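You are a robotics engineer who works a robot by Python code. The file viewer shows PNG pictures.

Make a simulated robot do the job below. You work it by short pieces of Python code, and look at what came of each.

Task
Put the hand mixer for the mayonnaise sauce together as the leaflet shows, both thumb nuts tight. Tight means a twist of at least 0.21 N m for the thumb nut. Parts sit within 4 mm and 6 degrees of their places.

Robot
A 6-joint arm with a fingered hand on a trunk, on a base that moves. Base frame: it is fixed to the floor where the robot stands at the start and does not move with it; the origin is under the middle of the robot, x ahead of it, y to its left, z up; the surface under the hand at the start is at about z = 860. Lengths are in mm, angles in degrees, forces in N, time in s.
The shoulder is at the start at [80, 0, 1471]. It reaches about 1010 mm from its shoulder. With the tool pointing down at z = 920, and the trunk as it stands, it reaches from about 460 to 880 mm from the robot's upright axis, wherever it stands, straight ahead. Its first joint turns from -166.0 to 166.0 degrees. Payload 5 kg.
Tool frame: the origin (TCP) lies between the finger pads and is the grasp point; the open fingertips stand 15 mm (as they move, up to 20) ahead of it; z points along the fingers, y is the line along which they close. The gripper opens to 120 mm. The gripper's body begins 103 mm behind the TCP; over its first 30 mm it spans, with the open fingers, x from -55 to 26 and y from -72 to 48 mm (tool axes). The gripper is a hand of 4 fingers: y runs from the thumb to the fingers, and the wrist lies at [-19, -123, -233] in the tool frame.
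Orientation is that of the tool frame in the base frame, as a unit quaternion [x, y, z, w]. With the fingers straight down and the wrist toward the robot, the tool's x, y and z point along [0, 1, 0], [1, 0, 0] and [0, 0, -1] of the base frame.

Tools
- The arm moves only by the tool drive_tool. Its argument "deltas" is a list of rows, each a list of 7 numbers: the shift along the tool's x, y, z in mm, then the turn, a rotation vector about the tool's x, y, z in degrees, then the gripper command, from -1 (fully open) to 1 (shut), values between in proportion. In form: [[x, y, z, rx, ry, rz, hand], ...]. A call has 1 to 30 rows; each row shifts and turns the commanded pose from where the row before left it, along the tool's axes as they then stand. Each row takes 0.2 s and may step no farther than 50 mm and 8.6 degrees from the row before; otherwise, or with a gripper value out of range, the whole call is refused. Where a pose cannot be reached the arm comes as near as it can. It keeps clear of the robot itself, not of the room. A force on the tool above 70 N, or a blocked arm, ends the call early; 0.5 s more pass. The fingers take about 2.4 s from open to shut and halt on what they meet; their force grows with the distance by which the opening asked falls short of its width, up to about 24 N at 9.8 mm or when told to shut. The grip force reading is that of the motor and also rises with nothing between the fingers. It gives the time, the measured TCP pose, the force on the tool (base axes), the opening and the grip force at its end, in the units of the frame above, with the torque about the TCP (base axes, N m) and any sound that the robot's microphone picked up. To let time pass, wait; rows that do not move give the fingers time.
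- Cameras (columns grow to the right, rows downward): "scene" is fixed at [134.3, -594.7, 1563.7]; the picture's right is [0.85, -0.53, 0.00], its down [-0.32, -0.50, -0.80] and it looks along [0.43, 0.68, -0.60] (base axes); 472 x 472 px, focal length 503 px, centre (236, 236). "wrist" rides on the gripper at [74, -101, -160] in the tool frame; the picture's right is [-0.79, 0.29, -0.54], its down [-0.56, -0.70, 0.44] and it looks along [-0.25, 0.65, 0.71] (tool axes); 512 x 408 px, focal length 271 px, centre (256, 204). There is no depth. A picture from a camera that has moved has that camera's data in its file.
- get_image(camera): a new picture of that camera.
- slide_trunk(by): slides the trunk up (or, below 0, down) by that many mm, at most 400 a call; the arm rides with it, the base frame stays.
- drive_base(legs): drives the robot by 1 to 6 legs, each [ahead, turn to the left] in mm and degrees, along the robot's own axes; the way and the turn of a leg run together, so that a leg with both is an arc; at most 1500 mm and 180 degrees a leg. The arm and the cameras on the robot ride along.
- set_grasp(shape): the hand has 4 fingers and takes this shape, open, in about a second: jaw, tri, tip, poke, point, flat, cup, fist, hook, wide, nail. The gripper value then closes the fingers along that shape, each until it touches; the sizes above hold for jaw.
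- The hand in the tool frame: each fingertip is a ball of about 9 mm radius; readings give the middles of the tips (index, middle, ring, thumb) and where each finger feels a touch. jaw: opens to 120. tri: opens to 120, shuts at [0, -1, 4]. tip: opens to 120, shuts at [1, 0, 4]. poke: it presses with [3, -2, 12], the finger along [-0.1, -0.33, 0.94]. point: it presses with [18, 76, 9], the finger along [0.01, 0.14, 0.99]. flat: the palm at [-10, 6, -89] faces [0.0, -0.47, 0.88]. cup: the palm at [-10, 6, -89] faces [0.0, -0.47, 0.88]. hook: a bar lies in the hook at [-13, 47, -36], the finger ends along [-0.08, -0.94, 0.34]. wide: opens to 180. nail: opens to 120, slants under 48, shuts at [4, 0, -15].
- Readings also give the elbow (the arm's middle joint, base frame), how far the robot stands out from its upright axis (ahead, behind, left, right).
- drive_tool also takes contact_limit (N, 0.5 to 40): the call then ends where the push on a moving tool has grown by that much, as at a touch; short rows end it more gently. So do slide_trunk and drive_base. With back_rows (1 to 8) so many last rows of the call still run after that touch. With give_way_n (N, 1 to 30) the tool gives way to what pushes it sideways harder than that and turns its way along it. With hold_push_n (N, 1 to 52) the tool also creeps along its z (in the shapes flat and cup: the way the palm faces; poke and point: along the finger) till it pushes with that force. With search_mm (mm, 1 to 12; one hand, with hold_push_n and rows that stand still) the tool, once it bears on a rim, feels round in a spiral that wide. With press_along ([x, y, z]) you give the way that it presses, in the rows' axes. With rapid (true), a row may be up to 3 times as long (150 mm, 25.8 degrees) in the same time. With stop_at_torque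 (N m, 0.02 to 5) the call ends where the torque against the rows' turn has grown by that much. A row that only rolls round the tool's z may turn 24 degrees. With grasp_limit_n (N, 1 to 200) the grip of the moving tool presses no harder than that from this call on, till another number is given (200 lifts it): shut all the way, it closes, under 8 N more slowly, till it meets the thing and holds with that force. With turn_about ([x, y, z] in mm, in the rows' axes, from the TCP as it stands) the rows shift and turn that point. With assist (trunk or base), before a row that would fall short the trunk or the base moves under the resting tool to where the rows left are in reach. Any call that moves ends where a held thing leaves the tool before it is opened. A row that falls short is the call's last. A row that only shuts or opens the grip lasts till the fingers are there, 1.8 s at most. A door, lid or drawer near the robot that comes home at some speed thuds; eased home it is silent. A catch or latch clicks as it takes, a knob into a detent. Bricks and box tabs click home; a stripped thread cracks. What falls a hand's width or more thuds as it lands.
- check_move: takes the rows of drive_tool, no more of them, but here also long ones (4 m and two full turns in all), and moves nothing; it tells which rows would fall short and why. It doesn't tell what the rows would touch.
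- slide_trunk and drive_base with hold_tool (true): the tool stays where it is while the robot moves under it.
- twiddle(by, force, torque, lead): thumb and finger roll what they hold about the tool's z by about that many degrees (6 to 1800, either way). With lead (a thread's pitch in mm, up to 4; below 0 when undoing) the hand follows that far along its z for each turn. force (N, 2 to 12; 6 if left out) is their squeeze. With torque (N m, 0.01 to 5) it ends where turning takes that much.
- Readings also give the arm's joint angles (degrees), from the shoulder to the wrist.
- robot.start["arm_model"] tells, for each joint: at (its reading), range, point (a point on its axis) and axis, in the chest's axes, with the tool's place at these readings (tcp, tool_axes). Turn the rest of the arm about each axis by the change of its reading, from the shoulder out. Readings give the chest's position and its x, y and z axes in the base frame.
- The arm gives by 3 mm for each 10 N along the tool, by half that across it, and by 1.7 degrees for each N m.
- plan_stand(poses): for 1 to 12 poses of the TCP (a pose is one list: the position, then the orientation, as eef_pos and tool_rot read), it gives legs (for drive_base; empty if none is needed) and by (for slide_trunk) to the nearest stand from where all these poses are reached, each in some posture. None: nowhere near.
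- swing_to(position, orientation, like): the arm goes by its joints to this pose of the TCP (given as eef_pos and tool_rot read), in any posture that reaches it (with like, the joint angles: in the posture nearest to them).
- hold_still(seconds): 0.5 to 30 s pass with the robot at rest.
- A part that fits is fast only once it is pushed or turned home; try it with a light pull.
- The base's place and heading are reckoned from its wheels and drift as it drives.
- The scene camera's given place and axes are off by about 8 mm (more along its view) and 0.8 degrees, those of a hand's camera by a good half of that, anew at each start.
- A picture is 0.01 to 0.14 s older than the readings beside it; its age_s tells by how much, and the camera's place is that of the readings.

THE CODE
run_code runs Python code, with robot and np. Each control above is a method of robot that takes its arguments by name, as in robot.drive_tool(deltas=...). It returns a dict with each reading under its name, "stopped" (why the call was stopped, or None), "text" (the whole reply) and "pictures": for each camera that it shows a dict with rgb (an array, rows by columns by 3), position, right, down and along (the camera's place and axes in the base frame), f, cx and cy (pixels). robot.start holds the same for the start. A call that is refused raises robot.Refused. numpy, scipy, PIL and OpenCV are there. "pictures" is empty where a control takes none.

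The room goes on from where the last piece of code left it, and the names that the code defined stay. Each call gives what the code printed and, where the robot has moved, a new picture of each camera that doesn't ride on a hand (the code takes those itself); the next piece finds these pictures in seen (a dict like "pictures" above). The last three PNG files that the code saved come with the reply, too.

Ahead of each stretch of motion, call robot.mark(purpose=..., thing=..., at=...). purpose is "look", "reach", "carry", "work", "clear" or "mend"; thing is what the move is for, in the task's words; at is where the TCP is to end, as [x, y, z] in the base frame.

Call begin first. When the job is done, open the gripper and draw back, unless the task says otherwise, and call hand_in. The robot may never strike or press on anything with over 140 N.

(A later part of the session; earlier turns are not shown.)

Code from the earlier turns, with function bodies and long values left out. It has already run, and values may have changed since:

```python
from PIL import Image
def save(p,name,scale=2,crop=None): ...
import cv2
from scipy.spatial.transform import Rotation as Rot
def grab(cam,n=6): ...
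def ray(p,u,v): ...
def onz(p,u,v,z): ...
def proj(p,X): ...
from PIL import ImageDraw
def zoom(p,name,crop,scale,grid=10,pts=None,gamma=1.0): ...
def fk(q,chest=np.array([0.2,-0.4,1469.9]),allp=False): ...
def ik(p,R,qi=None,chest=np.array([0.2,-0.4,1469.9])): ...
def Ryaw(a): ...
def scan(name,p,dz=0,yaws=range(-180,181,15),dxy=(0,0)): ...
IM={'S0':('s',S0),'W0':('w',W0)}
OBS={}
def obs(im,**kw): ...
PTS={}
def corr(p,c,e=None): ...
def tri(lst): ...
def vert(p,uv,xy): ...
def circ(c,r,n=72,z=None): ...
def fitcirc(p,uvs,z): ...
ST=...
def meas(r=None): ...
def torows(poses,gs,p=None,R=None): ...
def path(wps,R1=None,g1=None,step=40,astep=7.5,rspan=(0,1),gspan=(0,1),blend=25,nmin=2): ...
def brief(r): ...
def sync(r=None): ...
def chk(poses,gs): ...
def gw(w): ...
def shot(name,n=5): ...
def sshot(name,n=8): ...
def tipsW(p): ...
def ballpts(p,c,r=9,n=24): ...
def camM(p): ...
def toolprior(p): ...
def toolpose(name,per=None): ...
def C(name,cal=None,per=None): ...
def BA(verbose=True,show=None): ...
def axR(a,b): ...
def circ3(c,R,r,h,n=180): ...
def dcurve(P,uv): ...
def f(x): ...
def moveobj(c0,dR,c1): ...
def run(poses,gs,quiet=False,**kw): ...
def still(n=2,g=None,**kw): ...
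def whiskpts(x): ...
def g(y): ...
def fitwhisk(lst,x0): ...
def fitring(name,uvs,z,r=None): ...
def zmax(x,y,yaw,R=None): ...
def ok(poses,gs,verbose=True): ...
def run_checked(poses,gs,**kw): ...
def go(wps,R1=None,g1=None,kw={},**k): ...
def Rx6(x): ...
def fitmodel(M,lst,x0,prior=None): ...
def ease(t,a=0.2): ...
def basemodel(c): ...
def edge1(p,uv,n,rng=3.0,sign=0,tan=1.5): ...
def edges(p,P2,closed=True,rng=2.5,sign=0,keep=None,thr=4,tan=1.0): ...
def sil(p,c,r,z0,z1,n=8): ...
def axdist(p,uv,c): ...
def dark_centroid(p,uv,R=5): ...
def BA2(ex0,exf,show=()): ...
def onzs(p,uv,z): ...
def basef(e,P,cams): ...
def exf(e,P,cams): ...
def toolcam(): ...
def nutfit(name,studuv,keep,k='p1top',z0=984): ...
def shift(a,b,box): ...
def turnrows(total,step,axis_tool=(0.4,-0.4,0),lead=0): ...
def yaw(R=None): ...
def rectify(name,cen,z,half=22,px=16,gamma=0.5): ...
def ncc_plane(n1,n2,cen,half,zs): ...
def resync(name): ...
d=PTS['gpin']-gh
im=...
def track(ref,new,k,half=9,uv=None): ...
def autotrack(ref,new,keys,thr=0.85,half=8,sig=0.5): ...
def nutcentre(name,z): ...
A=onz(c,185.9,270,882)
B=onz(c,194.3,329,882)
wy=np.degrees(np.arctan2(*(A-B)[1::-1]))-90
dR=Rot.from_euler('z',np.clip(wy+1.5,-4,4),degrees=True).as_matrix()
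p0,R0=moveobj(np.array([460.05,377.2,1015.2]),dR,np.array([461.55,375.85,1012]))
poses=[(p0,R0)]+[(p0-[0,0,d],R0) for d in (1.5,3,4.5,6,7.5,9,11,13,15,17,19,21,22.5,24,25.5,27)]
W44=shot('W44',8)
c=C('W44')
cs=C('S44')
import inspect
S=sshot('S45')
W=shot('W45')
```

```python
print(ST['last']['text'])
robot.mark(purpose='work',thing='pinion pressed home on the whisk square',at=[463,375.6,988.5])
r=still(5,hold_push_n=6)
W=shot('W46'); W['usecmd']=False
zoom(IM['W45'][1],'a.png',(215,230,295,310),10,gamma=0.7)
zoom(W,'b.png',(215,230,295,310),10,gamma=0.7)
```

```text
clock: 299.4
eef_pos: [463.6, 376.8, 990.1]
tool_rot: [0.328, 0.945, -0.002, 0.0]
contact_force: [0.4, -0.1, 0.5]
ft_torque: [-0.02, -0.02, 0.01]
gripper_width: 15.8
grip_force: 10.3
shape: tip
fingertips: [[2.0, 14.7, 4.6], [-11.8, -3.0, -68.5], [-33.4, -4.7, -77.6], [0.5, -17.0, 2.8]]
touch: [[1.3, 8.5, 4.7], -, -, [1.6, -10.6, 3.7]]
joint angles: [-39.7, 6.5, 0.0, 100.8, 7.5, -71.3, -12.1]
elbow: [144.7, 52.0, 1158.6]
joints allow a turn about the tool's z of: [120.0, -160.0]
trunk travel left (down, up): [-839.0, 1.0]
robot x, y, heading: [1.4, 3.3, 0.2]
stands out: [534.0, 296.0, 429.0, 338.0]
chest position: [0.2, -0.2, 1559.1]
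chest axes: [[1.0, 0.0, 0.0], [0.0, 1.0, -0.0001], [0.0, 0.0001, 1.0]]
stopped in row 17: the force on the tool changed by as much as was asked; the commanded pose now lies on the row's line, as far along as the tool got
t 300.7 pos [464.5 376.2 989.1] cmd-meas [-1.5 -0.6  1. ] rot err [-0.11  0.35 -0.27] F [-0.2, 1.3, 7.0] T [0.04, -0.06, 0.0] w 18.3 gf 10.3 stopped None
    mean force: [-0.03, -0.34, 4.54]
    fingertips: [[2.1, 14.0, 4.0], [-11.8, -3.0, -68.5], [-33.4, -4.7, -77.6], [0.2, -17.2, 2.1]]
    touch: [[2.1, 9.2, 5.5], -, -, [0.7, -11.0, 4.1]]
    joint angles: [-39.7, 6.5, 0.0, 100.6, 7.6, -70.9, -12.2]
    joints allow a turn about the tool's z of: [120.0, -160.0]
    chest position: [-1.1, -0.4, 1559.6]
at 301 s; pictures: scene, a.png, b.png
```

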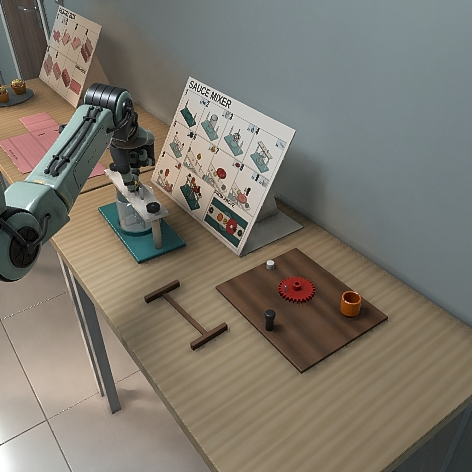

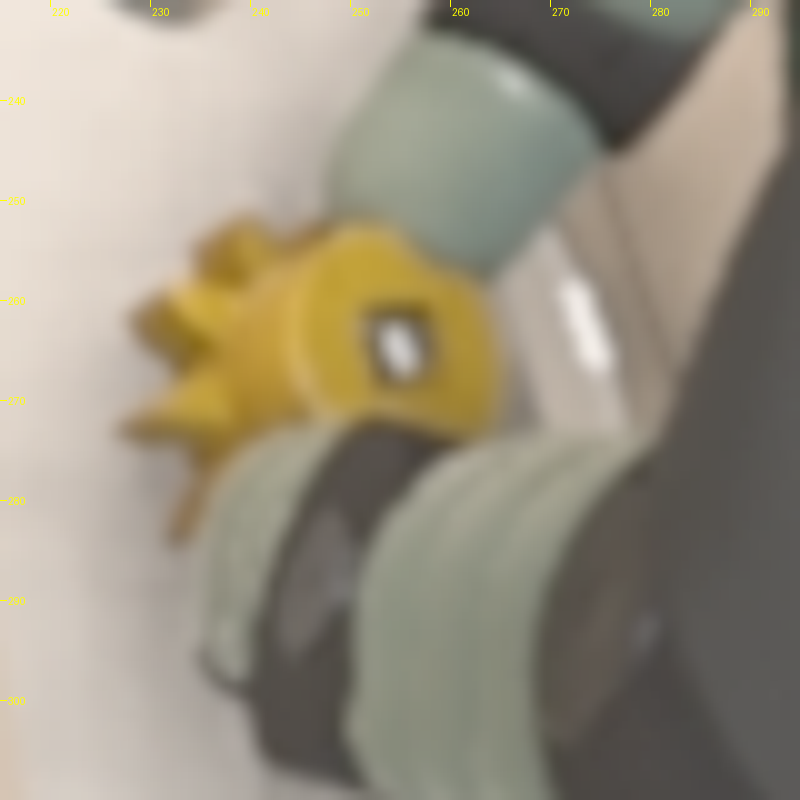

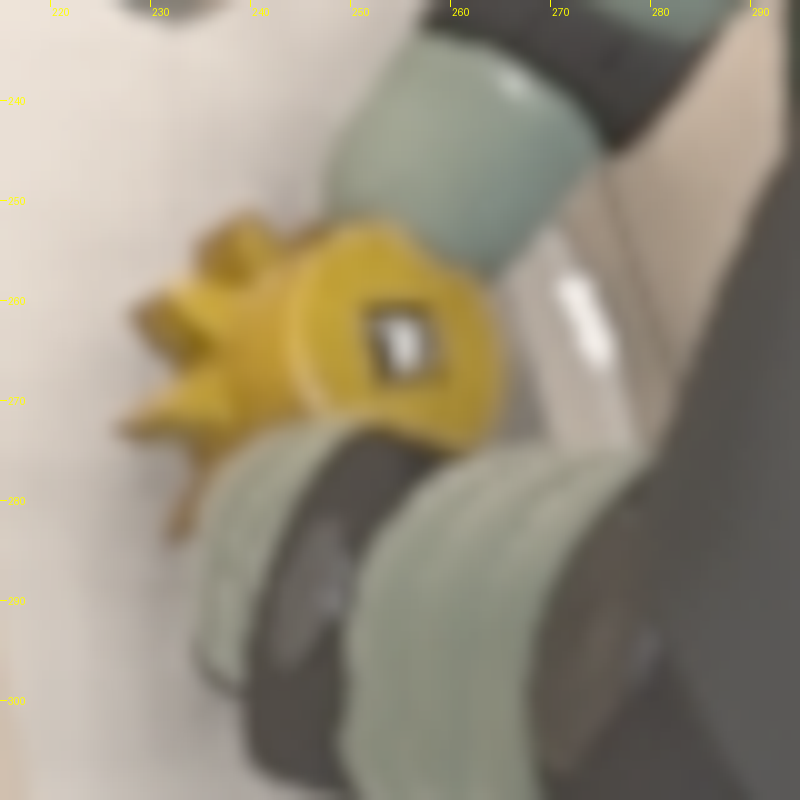

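```python
def leafdist(X):
    A,B,D=PTS['lfBR'],PTS['lfBL'],PTS['lfTR']
    u=(B-A);v=(D-A); X=np.atleast_2d(X)
    a=np.clip((X-A)@u/(u@u),0,1); b=np.clip((X-A)@v/(v@v),0,1)
    return np.linalg.norm(X-(A+a[:,None]*u+b[:,None]*v),axis=1)
HP=np.array([[74,-101,-160],[-19,-123,-233],[29,77,-60],[-60,60,-90],[-60,-80,-155],[29,-80,-155],[26,48,-120],[-55,48,-120],[0,0,15]],float)
def clear(poses): 
    return np.min([leafdist(p+HP@R.T) for p,R in poses],axis=0).round(0)
robot.mark(purpose='clear',thing='pinion',at=[463,376,1035])
r=still(1,gw(34))
Rg=Ryaw(-60)
tg=PTS['ghub']-Rg@np.array([0.9,-0.5,0]); tg[2]=925
ps,gs=path([[ST['p'][0],ST['p'][1],1042],[510,240,1042],[575,10,985],tg],Rg,gw(36),rspan=(0.12,0.95),blend=35)
print(len(ps),clear(ps),ok(ps,gs)); print([p.round(0).tolist() for p,_ in ps[:7]])
print(r['fingertips'])
```

```text
t 303.2 pos [464.5 376.2 989.4] cmd-meas [-1.5 -0.6 -0.3] rot err [-0.01 -0.05 -0.27] F [-0.5, -0.1, 0.0] T [0.0, 0.0, -0.01] w 34.7 gf 0.1 stopped None
    mean force: [-0.21, 0.04, 0.51]
    fingertips: [[0.1, 25.8, 5.1], [-11.8, -5.2, -56.8], [-33.6, -8.0, -66.6], [0.0, -28.2, 3.5]]
    joint angles: [-39.7, 6.5, 0.0, 100.7, 7.5, -71.2, -12.1]
    joints allow a turn about the tool's z of: [120.0, -160.0]
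    chest position: [-0.4, 0.1, 1560.4]
24 [ 83. 199.  84. 138. 204. 125. 136. 163. 118.] True
[[463.0, 376.0, 992.0], [463.0, 376.0, 999.0], [463.0, 376.0, 1012.0], [464.0, 373.0, 1029.0], [470.0, 355.0, 1041.0], [479.0, 330.0, 1042.0], [488.0, 304.0, 1042.0]]
[[0.1, 25.8, 5.1], [-11.8, -5.2, -56.8], [-33.6, -8.0, -66.6], [0.0, -28.2, 3.5]]
at 303 s; pictures: scene
```

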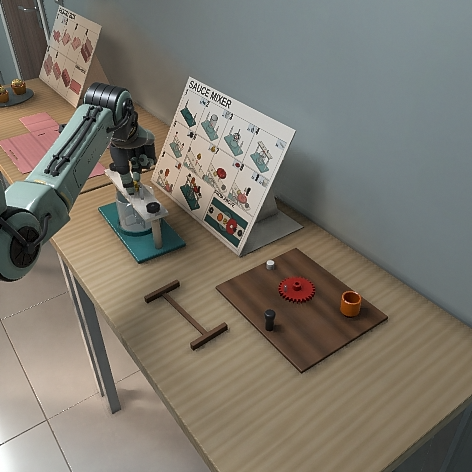

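```python
robot.mark(purpose='reach',thing='red gear',at=[float(tg[0]),float(tg[1]),890.])
r=run(ps,gs)
W=shot('W47'); W['usecmd']=False; S=sshot('S47')
c=C('W47')
pts=proj(c,np.array([PTS[k] for k in ['ghub','gpin','hand','fun','cap','tr4','tr1','tr3']])); print(pts.round(1))
zoom(W,'w.png',(0,0,512,408),2,grid=50,gamma=0.7,pts=pts)
zoom(S,'s.png',(90,140,200,250),8,gamma=0.8)
zoom(W,'b.png',(160,200,300,340),7,gamma=0.6,pts=pts)
```

```text
t 308.5 pos [634.6 -16.9 922.2] cmd-meas [-1.6 -0.5  2.8] rot err [-0.11 -0.03 -0.02] F [-0.4, -0.6, 0.0] T [-0.02, 0.03, -0.01] w 35.2 gf 0.2 stopped None
    fingertips: [[-0.7, 25.9, 4.5], [-12.0, -3.6, -56.7], [-33.6, -8.0, -66.6], [0.0, -28.2, 3.5]]
    joint angles: [-9.5, 14.9, 0.0, 78.1, -34.8, -80.3, 71.7]
    joints allow a turn about the tool's z of: [70.0, -170.0]
    chest position: [-0.5, -0.1, 1560.4]
[[235.3 277.7]
 [250.5 308.8]
 [355.2 348. ]
 [295.2 183.5]
 [125.7 360.9]
 [370.2 295.9]
 [206.9 590.8]
 [269.2 153.7]]
at 308 s; pictures: scene, w.png, s.png, b.png
```

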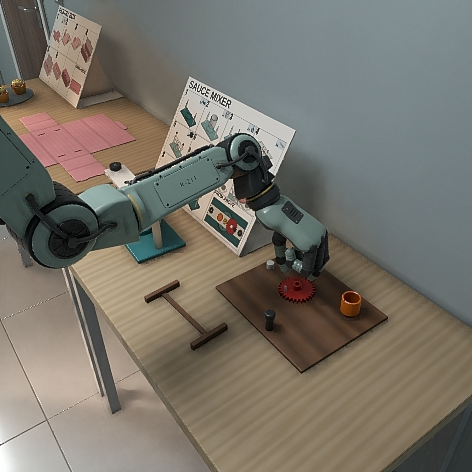

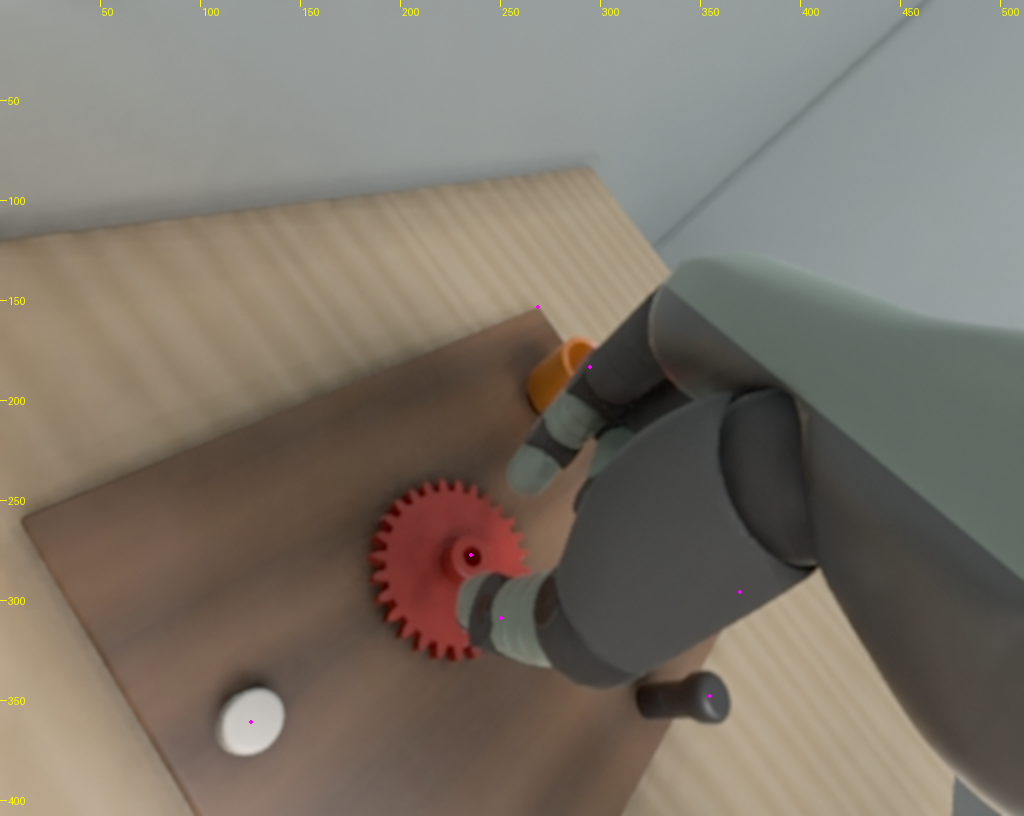

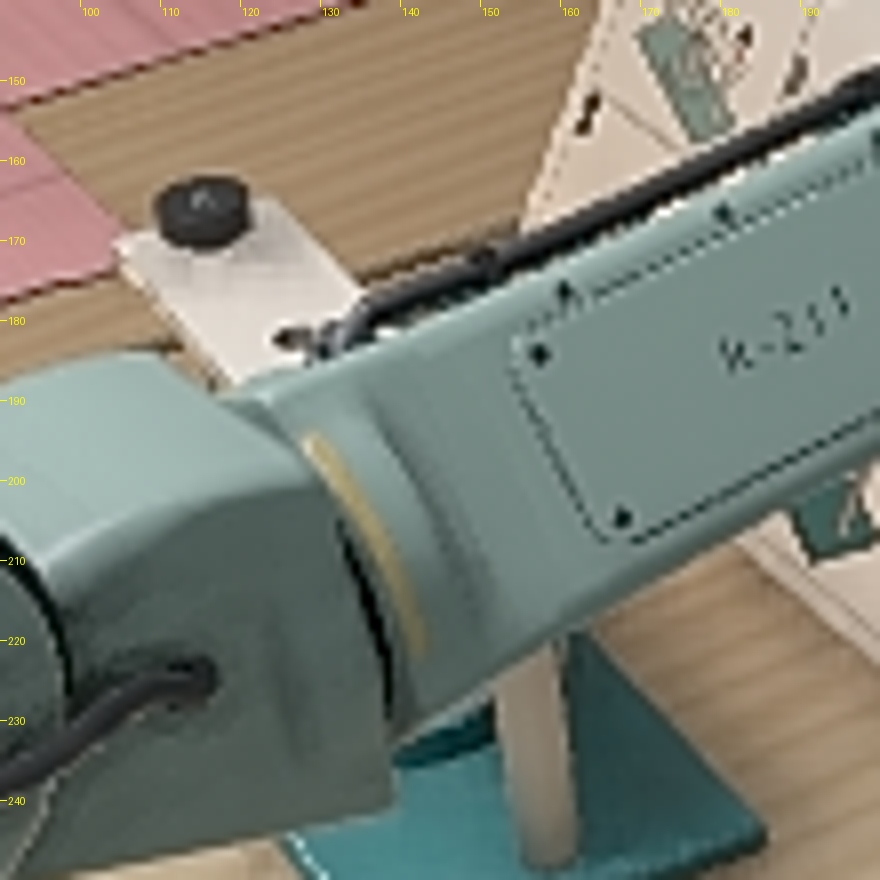

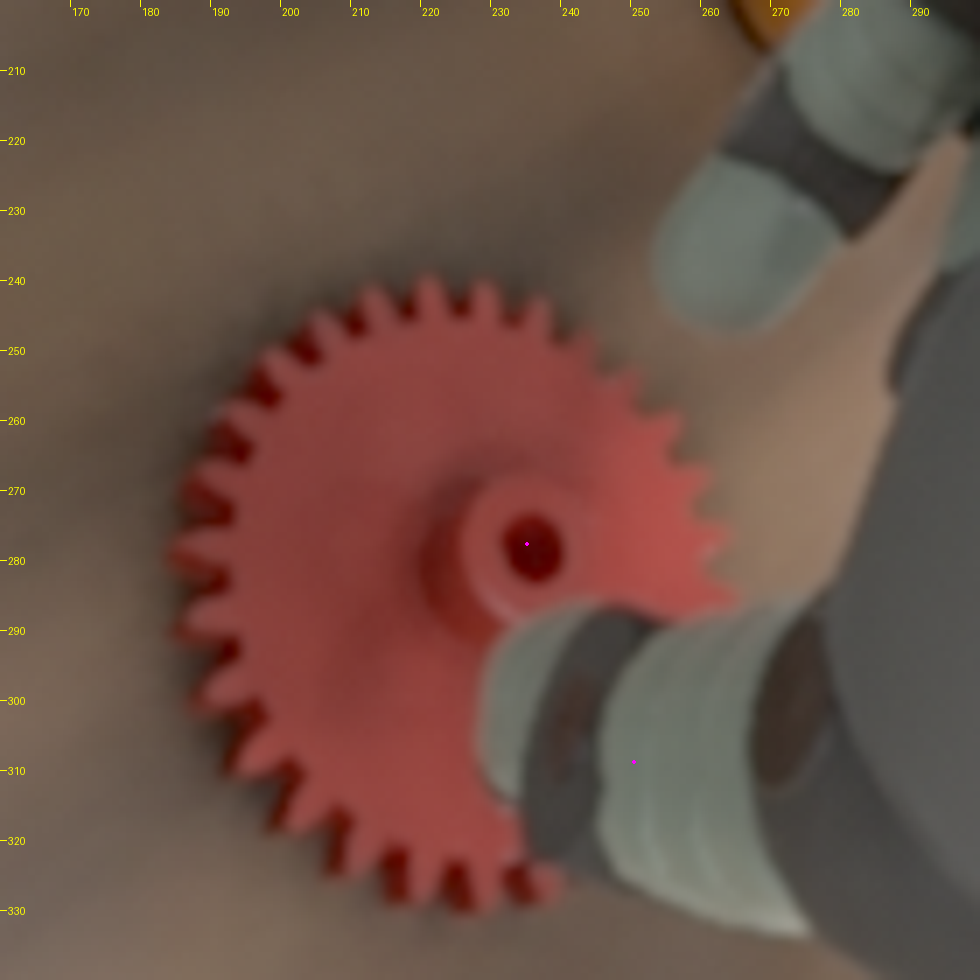

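```python
zoom(W,'a.png',(305,315,385,380),12,gamma=0.5,pts=pts)
zoom(W,'b.png',(95,330,160,390),14,gamma=1.0,pts=pts)
print({k:v for k,v in OBS.items() if k[1] in('hand','cap','ghub','gpin','fun')})
print([ (n,IM[n][1]['tool'][0].round(0).tolist(),round(yaw(IM[n][1]['tool'][1]))) for n in IM if n[0]=='W'])
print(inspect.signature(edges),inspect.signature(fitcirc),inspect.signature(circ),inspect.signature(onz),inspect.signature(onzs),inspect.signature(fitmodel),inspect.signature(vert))
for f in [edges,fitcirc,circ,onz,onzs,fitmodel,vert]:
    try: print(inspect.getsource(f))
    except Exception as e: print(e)
```

```text
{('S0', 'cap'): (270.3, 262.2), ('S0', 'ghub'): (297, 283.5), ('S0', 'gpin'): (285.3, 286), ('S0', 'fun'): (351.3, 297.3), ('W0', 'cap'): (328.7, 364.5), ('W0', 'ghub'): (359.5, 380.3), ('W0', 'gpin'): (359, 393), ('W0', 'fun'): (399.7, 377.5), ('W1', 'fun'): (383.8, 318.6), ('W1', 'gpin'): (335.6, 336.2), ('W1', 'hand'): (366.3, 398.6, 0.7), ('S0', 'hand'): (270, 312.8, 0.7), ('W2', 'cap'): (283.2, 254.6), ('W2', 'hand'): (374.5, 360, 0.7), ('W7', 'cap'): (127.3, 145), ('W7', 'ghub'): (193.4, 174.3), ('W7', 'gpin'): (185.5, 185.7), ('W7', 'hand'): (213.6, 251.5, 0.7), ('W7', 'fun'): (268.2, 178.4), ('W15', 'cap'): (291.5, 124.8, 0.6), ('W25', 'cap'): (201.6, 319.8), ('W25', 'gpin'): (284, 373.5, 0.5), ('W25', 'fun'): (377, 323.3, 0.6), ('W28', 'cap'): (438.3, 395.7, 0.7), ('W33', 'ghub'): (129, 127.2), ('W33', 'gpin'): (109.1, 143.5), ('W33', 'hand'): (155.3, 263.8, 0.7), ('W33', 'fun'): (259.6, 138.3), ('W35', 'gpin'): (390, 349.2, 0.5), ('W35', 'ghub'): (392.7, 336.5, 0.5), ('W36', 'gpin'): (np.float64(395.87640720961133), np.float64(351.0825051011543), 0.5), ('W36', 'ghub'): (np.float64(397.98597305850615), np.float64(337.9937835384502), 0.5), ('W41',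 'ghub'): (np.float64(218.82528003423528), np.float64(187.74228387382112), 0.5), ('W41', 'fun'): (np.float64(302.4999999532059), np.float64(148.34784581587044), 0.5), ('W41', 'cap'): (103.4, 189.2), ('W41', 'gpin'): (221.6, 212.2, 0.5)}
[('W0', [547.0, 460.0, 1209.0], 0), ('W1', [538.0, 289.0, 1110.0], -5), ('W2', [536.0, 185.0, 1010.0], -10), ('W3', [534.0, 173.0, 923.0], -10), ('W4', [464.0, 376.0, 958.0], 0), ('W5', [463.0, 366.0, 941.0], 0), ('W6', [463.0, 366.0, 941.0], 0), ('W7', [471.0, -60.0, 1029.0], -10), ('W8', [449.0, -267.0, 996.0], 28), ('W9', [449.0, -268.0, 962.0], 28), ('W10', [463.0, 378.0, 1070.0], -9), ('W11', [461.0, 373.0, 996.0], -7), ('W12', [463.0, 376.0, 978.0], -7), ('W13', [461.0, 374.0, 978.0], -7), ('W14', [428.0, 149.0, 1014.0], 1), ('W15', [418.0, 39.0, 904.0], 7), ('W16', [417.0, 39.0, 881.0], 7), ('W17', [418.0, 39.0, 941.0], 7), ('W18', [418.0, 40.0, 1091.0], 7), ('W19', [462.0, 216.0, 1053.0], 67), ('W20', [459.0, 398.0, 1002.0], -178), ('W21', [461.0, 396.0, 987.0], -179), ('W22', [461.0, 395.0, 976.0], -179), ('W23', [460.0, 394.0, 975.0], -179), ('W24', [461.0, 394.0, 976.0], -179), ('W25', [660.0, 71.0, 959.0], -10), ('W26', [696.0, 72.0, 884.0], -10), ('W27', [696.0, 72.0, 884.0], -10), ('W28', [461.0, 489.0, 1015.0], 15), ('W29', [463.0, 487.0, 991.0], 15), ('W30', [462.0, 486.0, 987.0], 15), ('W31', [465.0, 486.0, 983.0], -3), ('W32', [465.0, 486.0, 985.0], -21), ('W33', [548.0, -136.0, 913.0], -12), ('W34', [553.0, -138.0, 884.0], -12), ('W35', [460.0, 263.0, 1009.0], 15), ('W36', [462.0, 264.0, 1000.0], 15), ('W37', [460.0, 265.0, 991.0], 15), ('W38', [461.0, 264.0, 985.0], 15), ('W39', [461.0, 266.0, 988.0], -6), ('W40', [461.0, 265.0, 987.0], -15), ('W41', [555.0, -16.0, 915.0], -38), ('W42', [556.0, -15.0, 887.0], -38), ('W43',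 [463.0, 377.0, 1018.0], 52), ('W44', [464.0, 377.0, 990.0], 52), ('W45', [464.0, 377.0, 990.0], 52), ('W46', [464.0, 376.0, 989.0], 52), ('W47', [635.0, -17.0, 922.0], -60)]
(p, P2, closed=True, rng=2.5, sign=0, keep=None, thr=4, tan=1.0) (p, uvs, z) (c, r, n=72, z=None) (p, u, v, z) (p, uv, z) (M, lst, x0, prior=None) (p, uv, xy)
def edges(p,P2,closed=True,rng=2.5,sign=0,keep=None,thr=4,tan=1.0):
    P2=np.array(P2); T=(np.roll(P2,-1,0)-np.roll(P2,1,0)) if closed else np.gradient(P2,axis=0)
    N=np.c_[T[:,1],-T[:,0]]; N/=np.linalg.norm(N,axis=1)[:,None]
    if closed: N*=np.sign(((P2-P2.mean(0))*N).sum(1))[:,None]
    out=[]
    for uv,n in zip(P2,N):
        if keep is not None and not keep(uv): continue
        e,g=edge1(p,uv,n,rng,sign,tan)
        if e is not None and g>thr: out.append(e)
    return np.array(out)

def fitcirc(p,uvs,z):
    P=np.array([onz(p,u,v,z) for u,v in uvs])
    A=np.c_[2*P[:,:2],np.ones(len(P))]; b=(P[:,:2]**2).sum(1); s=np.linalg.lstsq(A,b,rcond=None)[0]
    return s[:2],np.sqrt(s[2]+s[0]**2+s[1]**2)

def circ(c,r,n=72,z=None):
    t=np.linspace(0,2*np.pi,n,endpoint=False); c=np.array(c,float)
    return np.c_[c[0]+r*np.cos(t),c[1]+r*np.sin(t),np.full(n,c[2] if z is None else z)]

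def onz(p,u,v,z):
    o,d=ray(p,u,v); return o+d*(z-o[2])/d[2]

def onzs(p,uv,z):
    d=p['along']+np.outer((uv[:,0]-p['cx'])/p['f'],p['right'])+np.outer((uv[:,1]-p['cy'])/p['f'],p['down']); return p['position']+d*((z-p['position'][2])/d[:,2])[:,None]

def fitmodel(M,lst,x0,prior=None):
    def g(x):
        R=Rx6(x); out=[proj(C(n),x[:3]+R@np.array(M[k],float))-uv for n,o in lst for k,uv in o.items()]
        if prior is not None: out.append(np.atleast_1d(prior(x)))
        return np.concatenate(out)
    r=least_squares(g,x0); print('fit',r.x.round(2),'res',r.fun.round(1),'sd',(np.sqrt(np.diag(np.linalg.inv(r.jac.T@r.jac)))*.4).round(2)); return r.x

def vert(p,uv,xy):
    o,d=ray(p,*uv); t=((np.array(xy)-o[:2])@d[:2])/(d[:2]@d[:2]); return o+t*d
at 308 s; pictures: a.png, b.png
```

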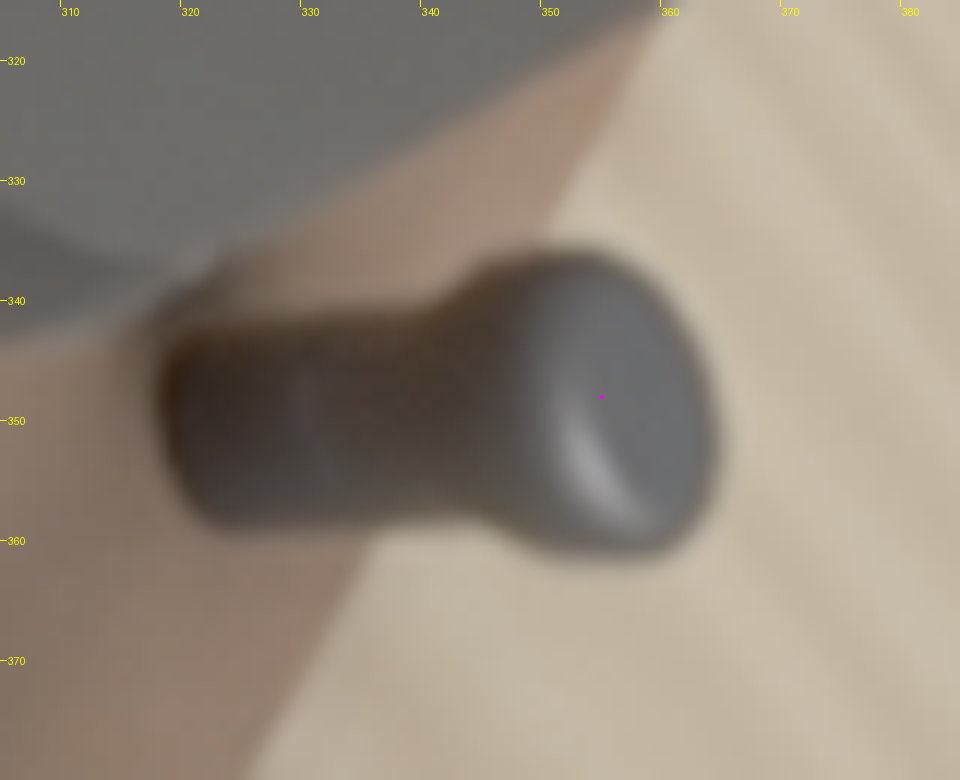

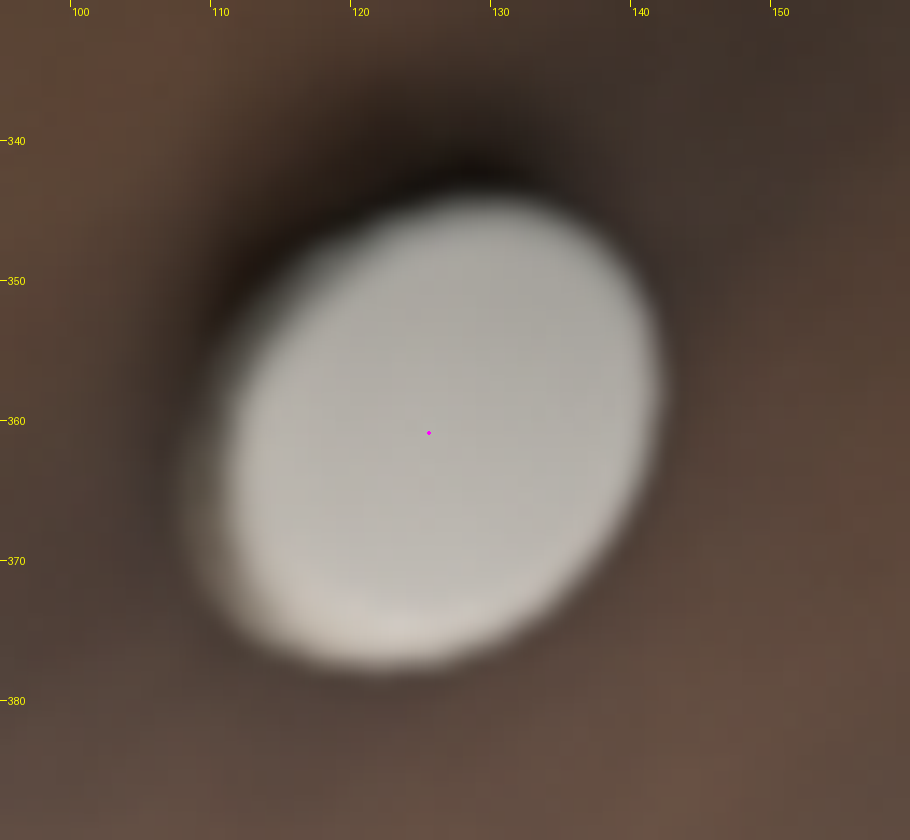

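```python
obs('W47',ghub=(236.2,278.2),cap=(126.6,360.4),hand=(357.6,347.6,0.8))
autotrack('W41','W47',['tr3','tr1'],thr=0.9)
BA(show=['ghub','cap','hand','gpin','fun'])
print(toolpose('W47')[0],meas()[0],yaw(toolpose('W47')[1]))
def polar(name,cen,z,r0,r1,n=720):
    t=np.arange(n)*2*np.pi/n; rs=np.arange(r0,r1,0.25)
    X=np.stack([cen[0]+rs[:,None]*np.cos(t),cen[1]+rs[:,None]*np.sin(t),np.full((len(rs),n),z)],-1).reshape(-1,3)
    uv=proj(C(name),X).reshape(len(rs),n,2)-0.5
    return cv2.remap(IM[name][1]['rgb'].astype(np.float32),uv[...,0].astype(np.float32),uv[...,1].astype(np.float32),cv2.INTER_CUBIC)
im=rectify('W47',PTS['ghub'],874.5,half=45,px=10,gamma=0.6)
I=Image.fromarray(im); d=ImageDraw.Draw(I)
for k in range(28):
    a=np.radians(169.3+k*360/28); X=450-37.6*np.sin(a)*10; Y=450-37.6*np.cos(a)*10; d.ellipse([X-3,Y-3,X+3,Y+3],fill=(0,255,0))
I.save('a.png')
```

```text
Traceback (most recent call last):
  File "code93", line 2, in <module>
    autotrack('W41','W47',['tr3','tr1'],thr=0.9)
    ~~~~~~~~~^^^^^^^^^^^^^^^^^^^^^^^^^^^^^^^^^^^
  File "code77", line 16, in autotrack
    uv,cc,d=track(ref,new,k,half); print(k,uv.round(1),round(cc,2),d.round(1),end=' | ')
            ~~~~~^^^^^^^^^^^^^^^^
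  File "code77", line 4, in track
    a=C(ref); b=C(new); X=PTS[k]; u0=np.array(OBS[(ref,k)][:2] if uv is None else uv,float); up=proj(b,onz(a,*u0,X[2]))
                                              ~~~^^^^^^^^^
KeyError: ('W41', 'tr3')
at 308 s; pictures: none, as the robot has not moved
```

```python
obs('W47',tr3=(269.3,153.8,1.0))
BA(show=['ghub','cap','hand','gpin','fun'])
print(toolpose('W47')[0],meas()[0],yaw(toolpose('W47')[1]))
im=rectify('W47',PTS['ghub'],874.5,half=45,px=10,gamma=0.6)
I=Image.fromarray(im); d=ImageDraw.Draw(I)
for k in range(28):
    a=np.radians(169.3+k*360/28); X=450-37.6*np.sin(a)*10; Y=450-37.6*np.cos(a)*10; d.ellipse([X-3,Y-3,X+3,Y+3],fill=(0,255,0))
I.save('a.png')
```

```text
cal s [-0.47 -5.04 -3.26  0.   -0.41  1.27] w [ 0.36 -2.7   3.87 -0.14 -0.34  0.07] sd w [0.39 0.38 0.45 0.07 0.07 0.05]
cap [631.9  73.9 881. ] [0.4 0.3 0.7]
fun [ 676.7 -122.5  909.6] [0.6 0.6 0.7]
ghub [633.1 -16.5 887.1] [0.4 0.4 0.7]
gpin [607.4 -11.5 890.3] [0.4 0.4 0.7]
hand [527.4 -68.7 906.7] [0.4 0.5 0.9]
rms 0.45 big []
tobs [ 0.3  0.9 -0.7 -0.  -0.3  0.6  0.1 -0.2  0.3  0.1 -0.2 -0.2  0.1 -0.7]
[634.78826351 -16.4824557  921.54277289] [634.6 -16.9 922.2] -60.03070235480337
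at 308 s; pictures: a.png
```

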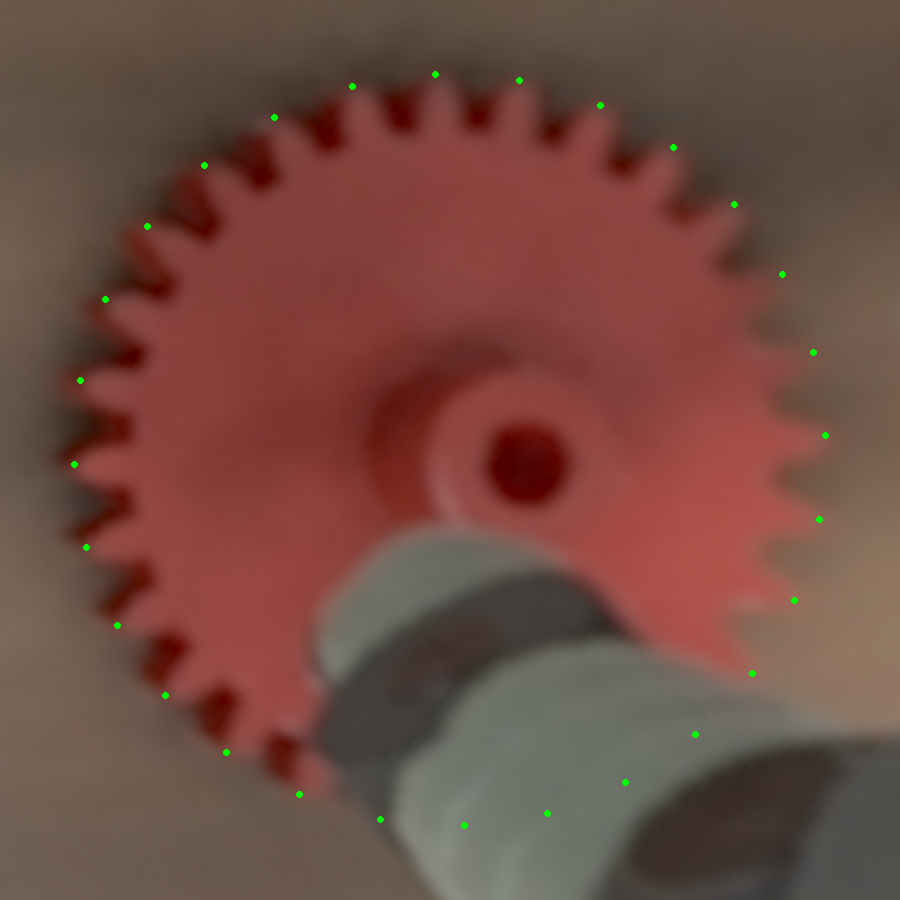

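```python
resync('W47')
tg=PTS['ghub']-Rg@np.array([0.9,-0.5,0])+[-0.2,-0.2,0]
r=go([[tg[0],tg[1],905],[tg[0],tg[1],894]],Rg,gw(32),step=15,blend=5)
r=go([[tg[0],tg[1],888.5]],Rg,step=2,kw=dict(contact_limit=2))
print(ST['p'])
```

```text
t 309.6 pos [632.5 -19.  894.7] cmd-meas [-0.1  1.5 -0.7] rot err [-0.11 -0.03 -0.02] F [0.9, 0.2, -0.2] T [0.03, -0.03, 0.01] w 32.1 gf 0.1 stopped None
    fingertips: [[1.8, 25.4, 5.2], [-12.0, -3.6, -56.7], [-33.6, -8.0, -66.6], [-0.1, -25.7, 3.8]]
    joint angles: [-9.4, 14.8, 0.0, 73.5, -35.3, -76.4, 74.3]
    joints allow a turn about the tool's z of: [60.0, -160.0]
    chest position: [-0.3, -0.0, 1560.4]
t 310.9 pos [632.3 -18.4 890.9] cmd-meas [0.1 0.9 0. ] rot err [-0.03  0.11 -0.02] F [-0.7, -0.3, 0.0] T [0.0, -0.02, 0.04] w 32.4 gf 0.0 stopped stopped in row 4: the force on the tool changed by as much as was asked; the commanded pose now lies on the row's line, as far along as the tool got
    fingertips: [[1.3, 25.1, 4.6], [-12.0, -3.6, -56.7], [-33.6, -8.0, -66.6], [-0.1, -25.7, 3.8]]
    touch: [[4.0, 26.5, 15.7], -, -, -]
    joint angles: [-9.4, 14.9, 0.0, 73.0, -35.4, -76.0, 74.6]
    joints allow a turn about the tool's z of: [60.0, -160.0]
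    chest position: [-0.5, -0.1, 1560.4]
    stopped in row 4: the force on the tool changed by as much as was asked; the commanded pose now lies on the row's line, as far along as the tool got
[632.41489215 -17.53665188 890.9       ]
at 311 s; pictures: scene
```

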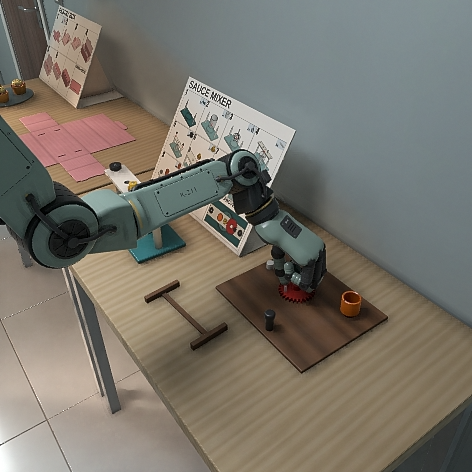

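```python
r=still(2,1.0,grasp_limit_n=12)
W=shot('W48'); W['usecmd']=False
zoom(W,'b.png',(185,195,325,335),7,gamma=0.6)
```

```text
t 312.5 pos [632.4 -16.4 892. ] cmd-meas [ 0.  -1.1 -1.1] rot err [-0.   -0.   -0.02] F [-0.3, -0.4, 1.6] T [0.03, -0.02, -0.03] w 13.2 gf 5.2 stopped None
    mean force: [-0.07, -0.07, 1.05]
    fingertips: [[1.9, 15.0, 5.0], [-10.7, -4.6, -61.6], [-33.2, -8.9, -71.6], [-0.2, -17.0, 4.4]]
    touch: [[2.9, 9.2, 6.0], -, -, [1.6, -8.8, 4.2]]
    joint angles: [-9.5, 14.9, 0.0, 72.9, -35.5, -76.1, 74.7]
    joints allow a turn about the tool's z of: [60.0, -160.0]
    chest position: [-0.5, -0.2, 1560.4]
at 312 s; pictures: scene, b.png
```

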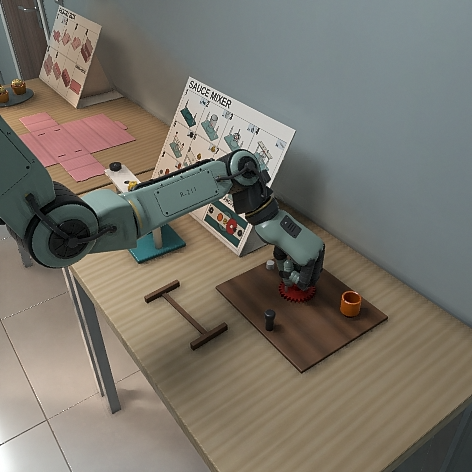

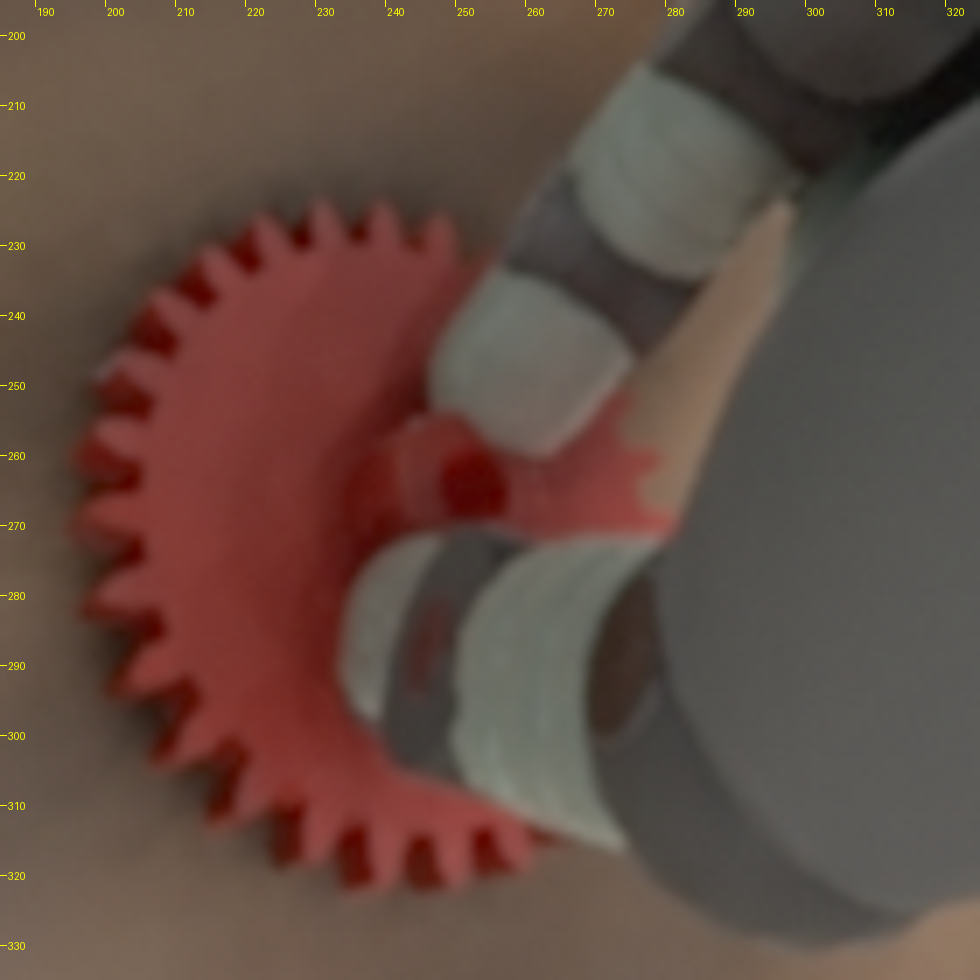

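```python
robot.mark(purpose='carry',thing='red gear to the bridge axle',at=[460.8,328,1040])
r=go([ST['p']+[0,0,18]],step=6)
W=shot('W49'); W['usecmd']=False; S=sshot('S49')
zoom(W,'b.png',(185,195,325,335),7,gamma=0.6)
zoom(S,'s.png',(255,235,345,315),10,gamma=0.7)
```

```text
t 313.8 pos [633.2 -17.  910.1] cmd-meas [-0.8 -0.5 -1.2] rot err [-0.14  0.08  0.09] F [-0.5, 0.8, -0.5] T [-0.01, 0.05, -0.03] w 13.9 gf 5.9 stopped None
    fingertips: [[1.9, 15.0, 5.0], [-11.0, -2.0, -68.3], [-32.9, -6.3, -76.7], [-0.5, -16.9, 2.8]]
    touch: [[3.3, 9.1, 4.3], -, -, [-1.0, -8.2, 3.7]]
    joint angles: [-9.5, 14.6, 0.0, 76.4, -35.0, -78.6, 72.8]
    joints allow a turn about the tool's z of: [70.0, -170.0]
    chest position: [-0.4, -0.1, 1560.4]
at 314 s; pictures: scene, b.png, s.png
```

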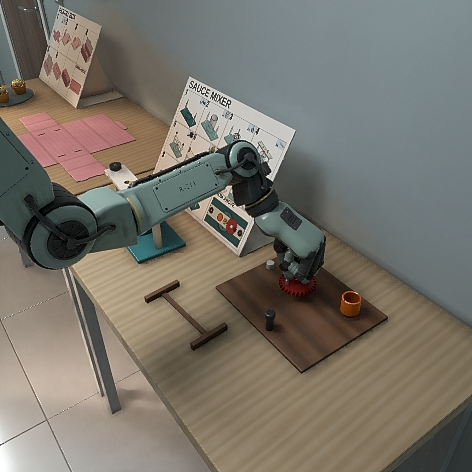

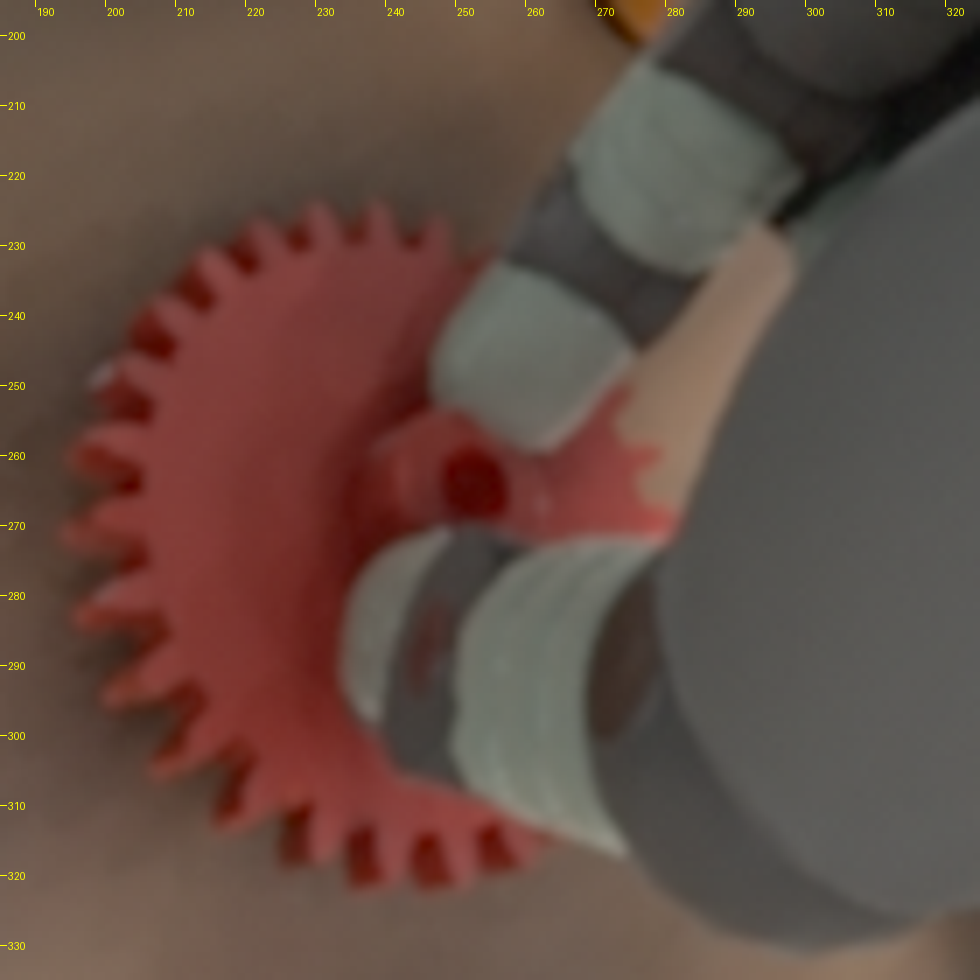

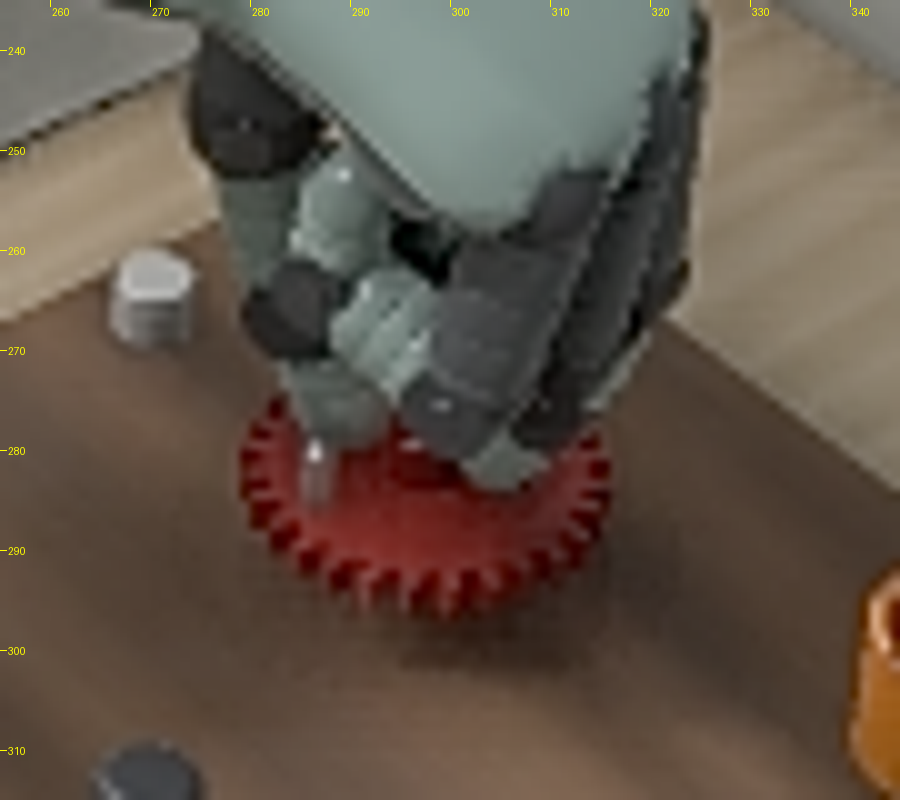

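```python
from scipy.ndimage import gaussian_filter
from scipy.optimize import minimize
def redness(name):
    a=IM[name][1]['rgb'].astype(float); return (a[...,0]-a[...,1])/(a[...,0]+a[...,1]+1e-6)
for n in ['W47','W48','W49']:
    rr=redness(n)
ims=[np.clip(redness(n)[205:335,180:310]*500,0,255).astype(np.uint8) for n in ['W47','W48','W49']]
a=[IM[n][1]['rgb'].astype(float)[205:335,180:310] for n in ['W47','W48','W49']]
ims2=[np.clip((x[...,0]-x[...,1])*3,0,255).astype(np.uint8) for x in a]
Image.fromarray(np.vstack([np.hstack(ims),np.hstack(ims2)])).resize((390*4,260*4),Image.BICUBIC).save('a.png')
```

```text
at 314 s; pictures: a.png
```

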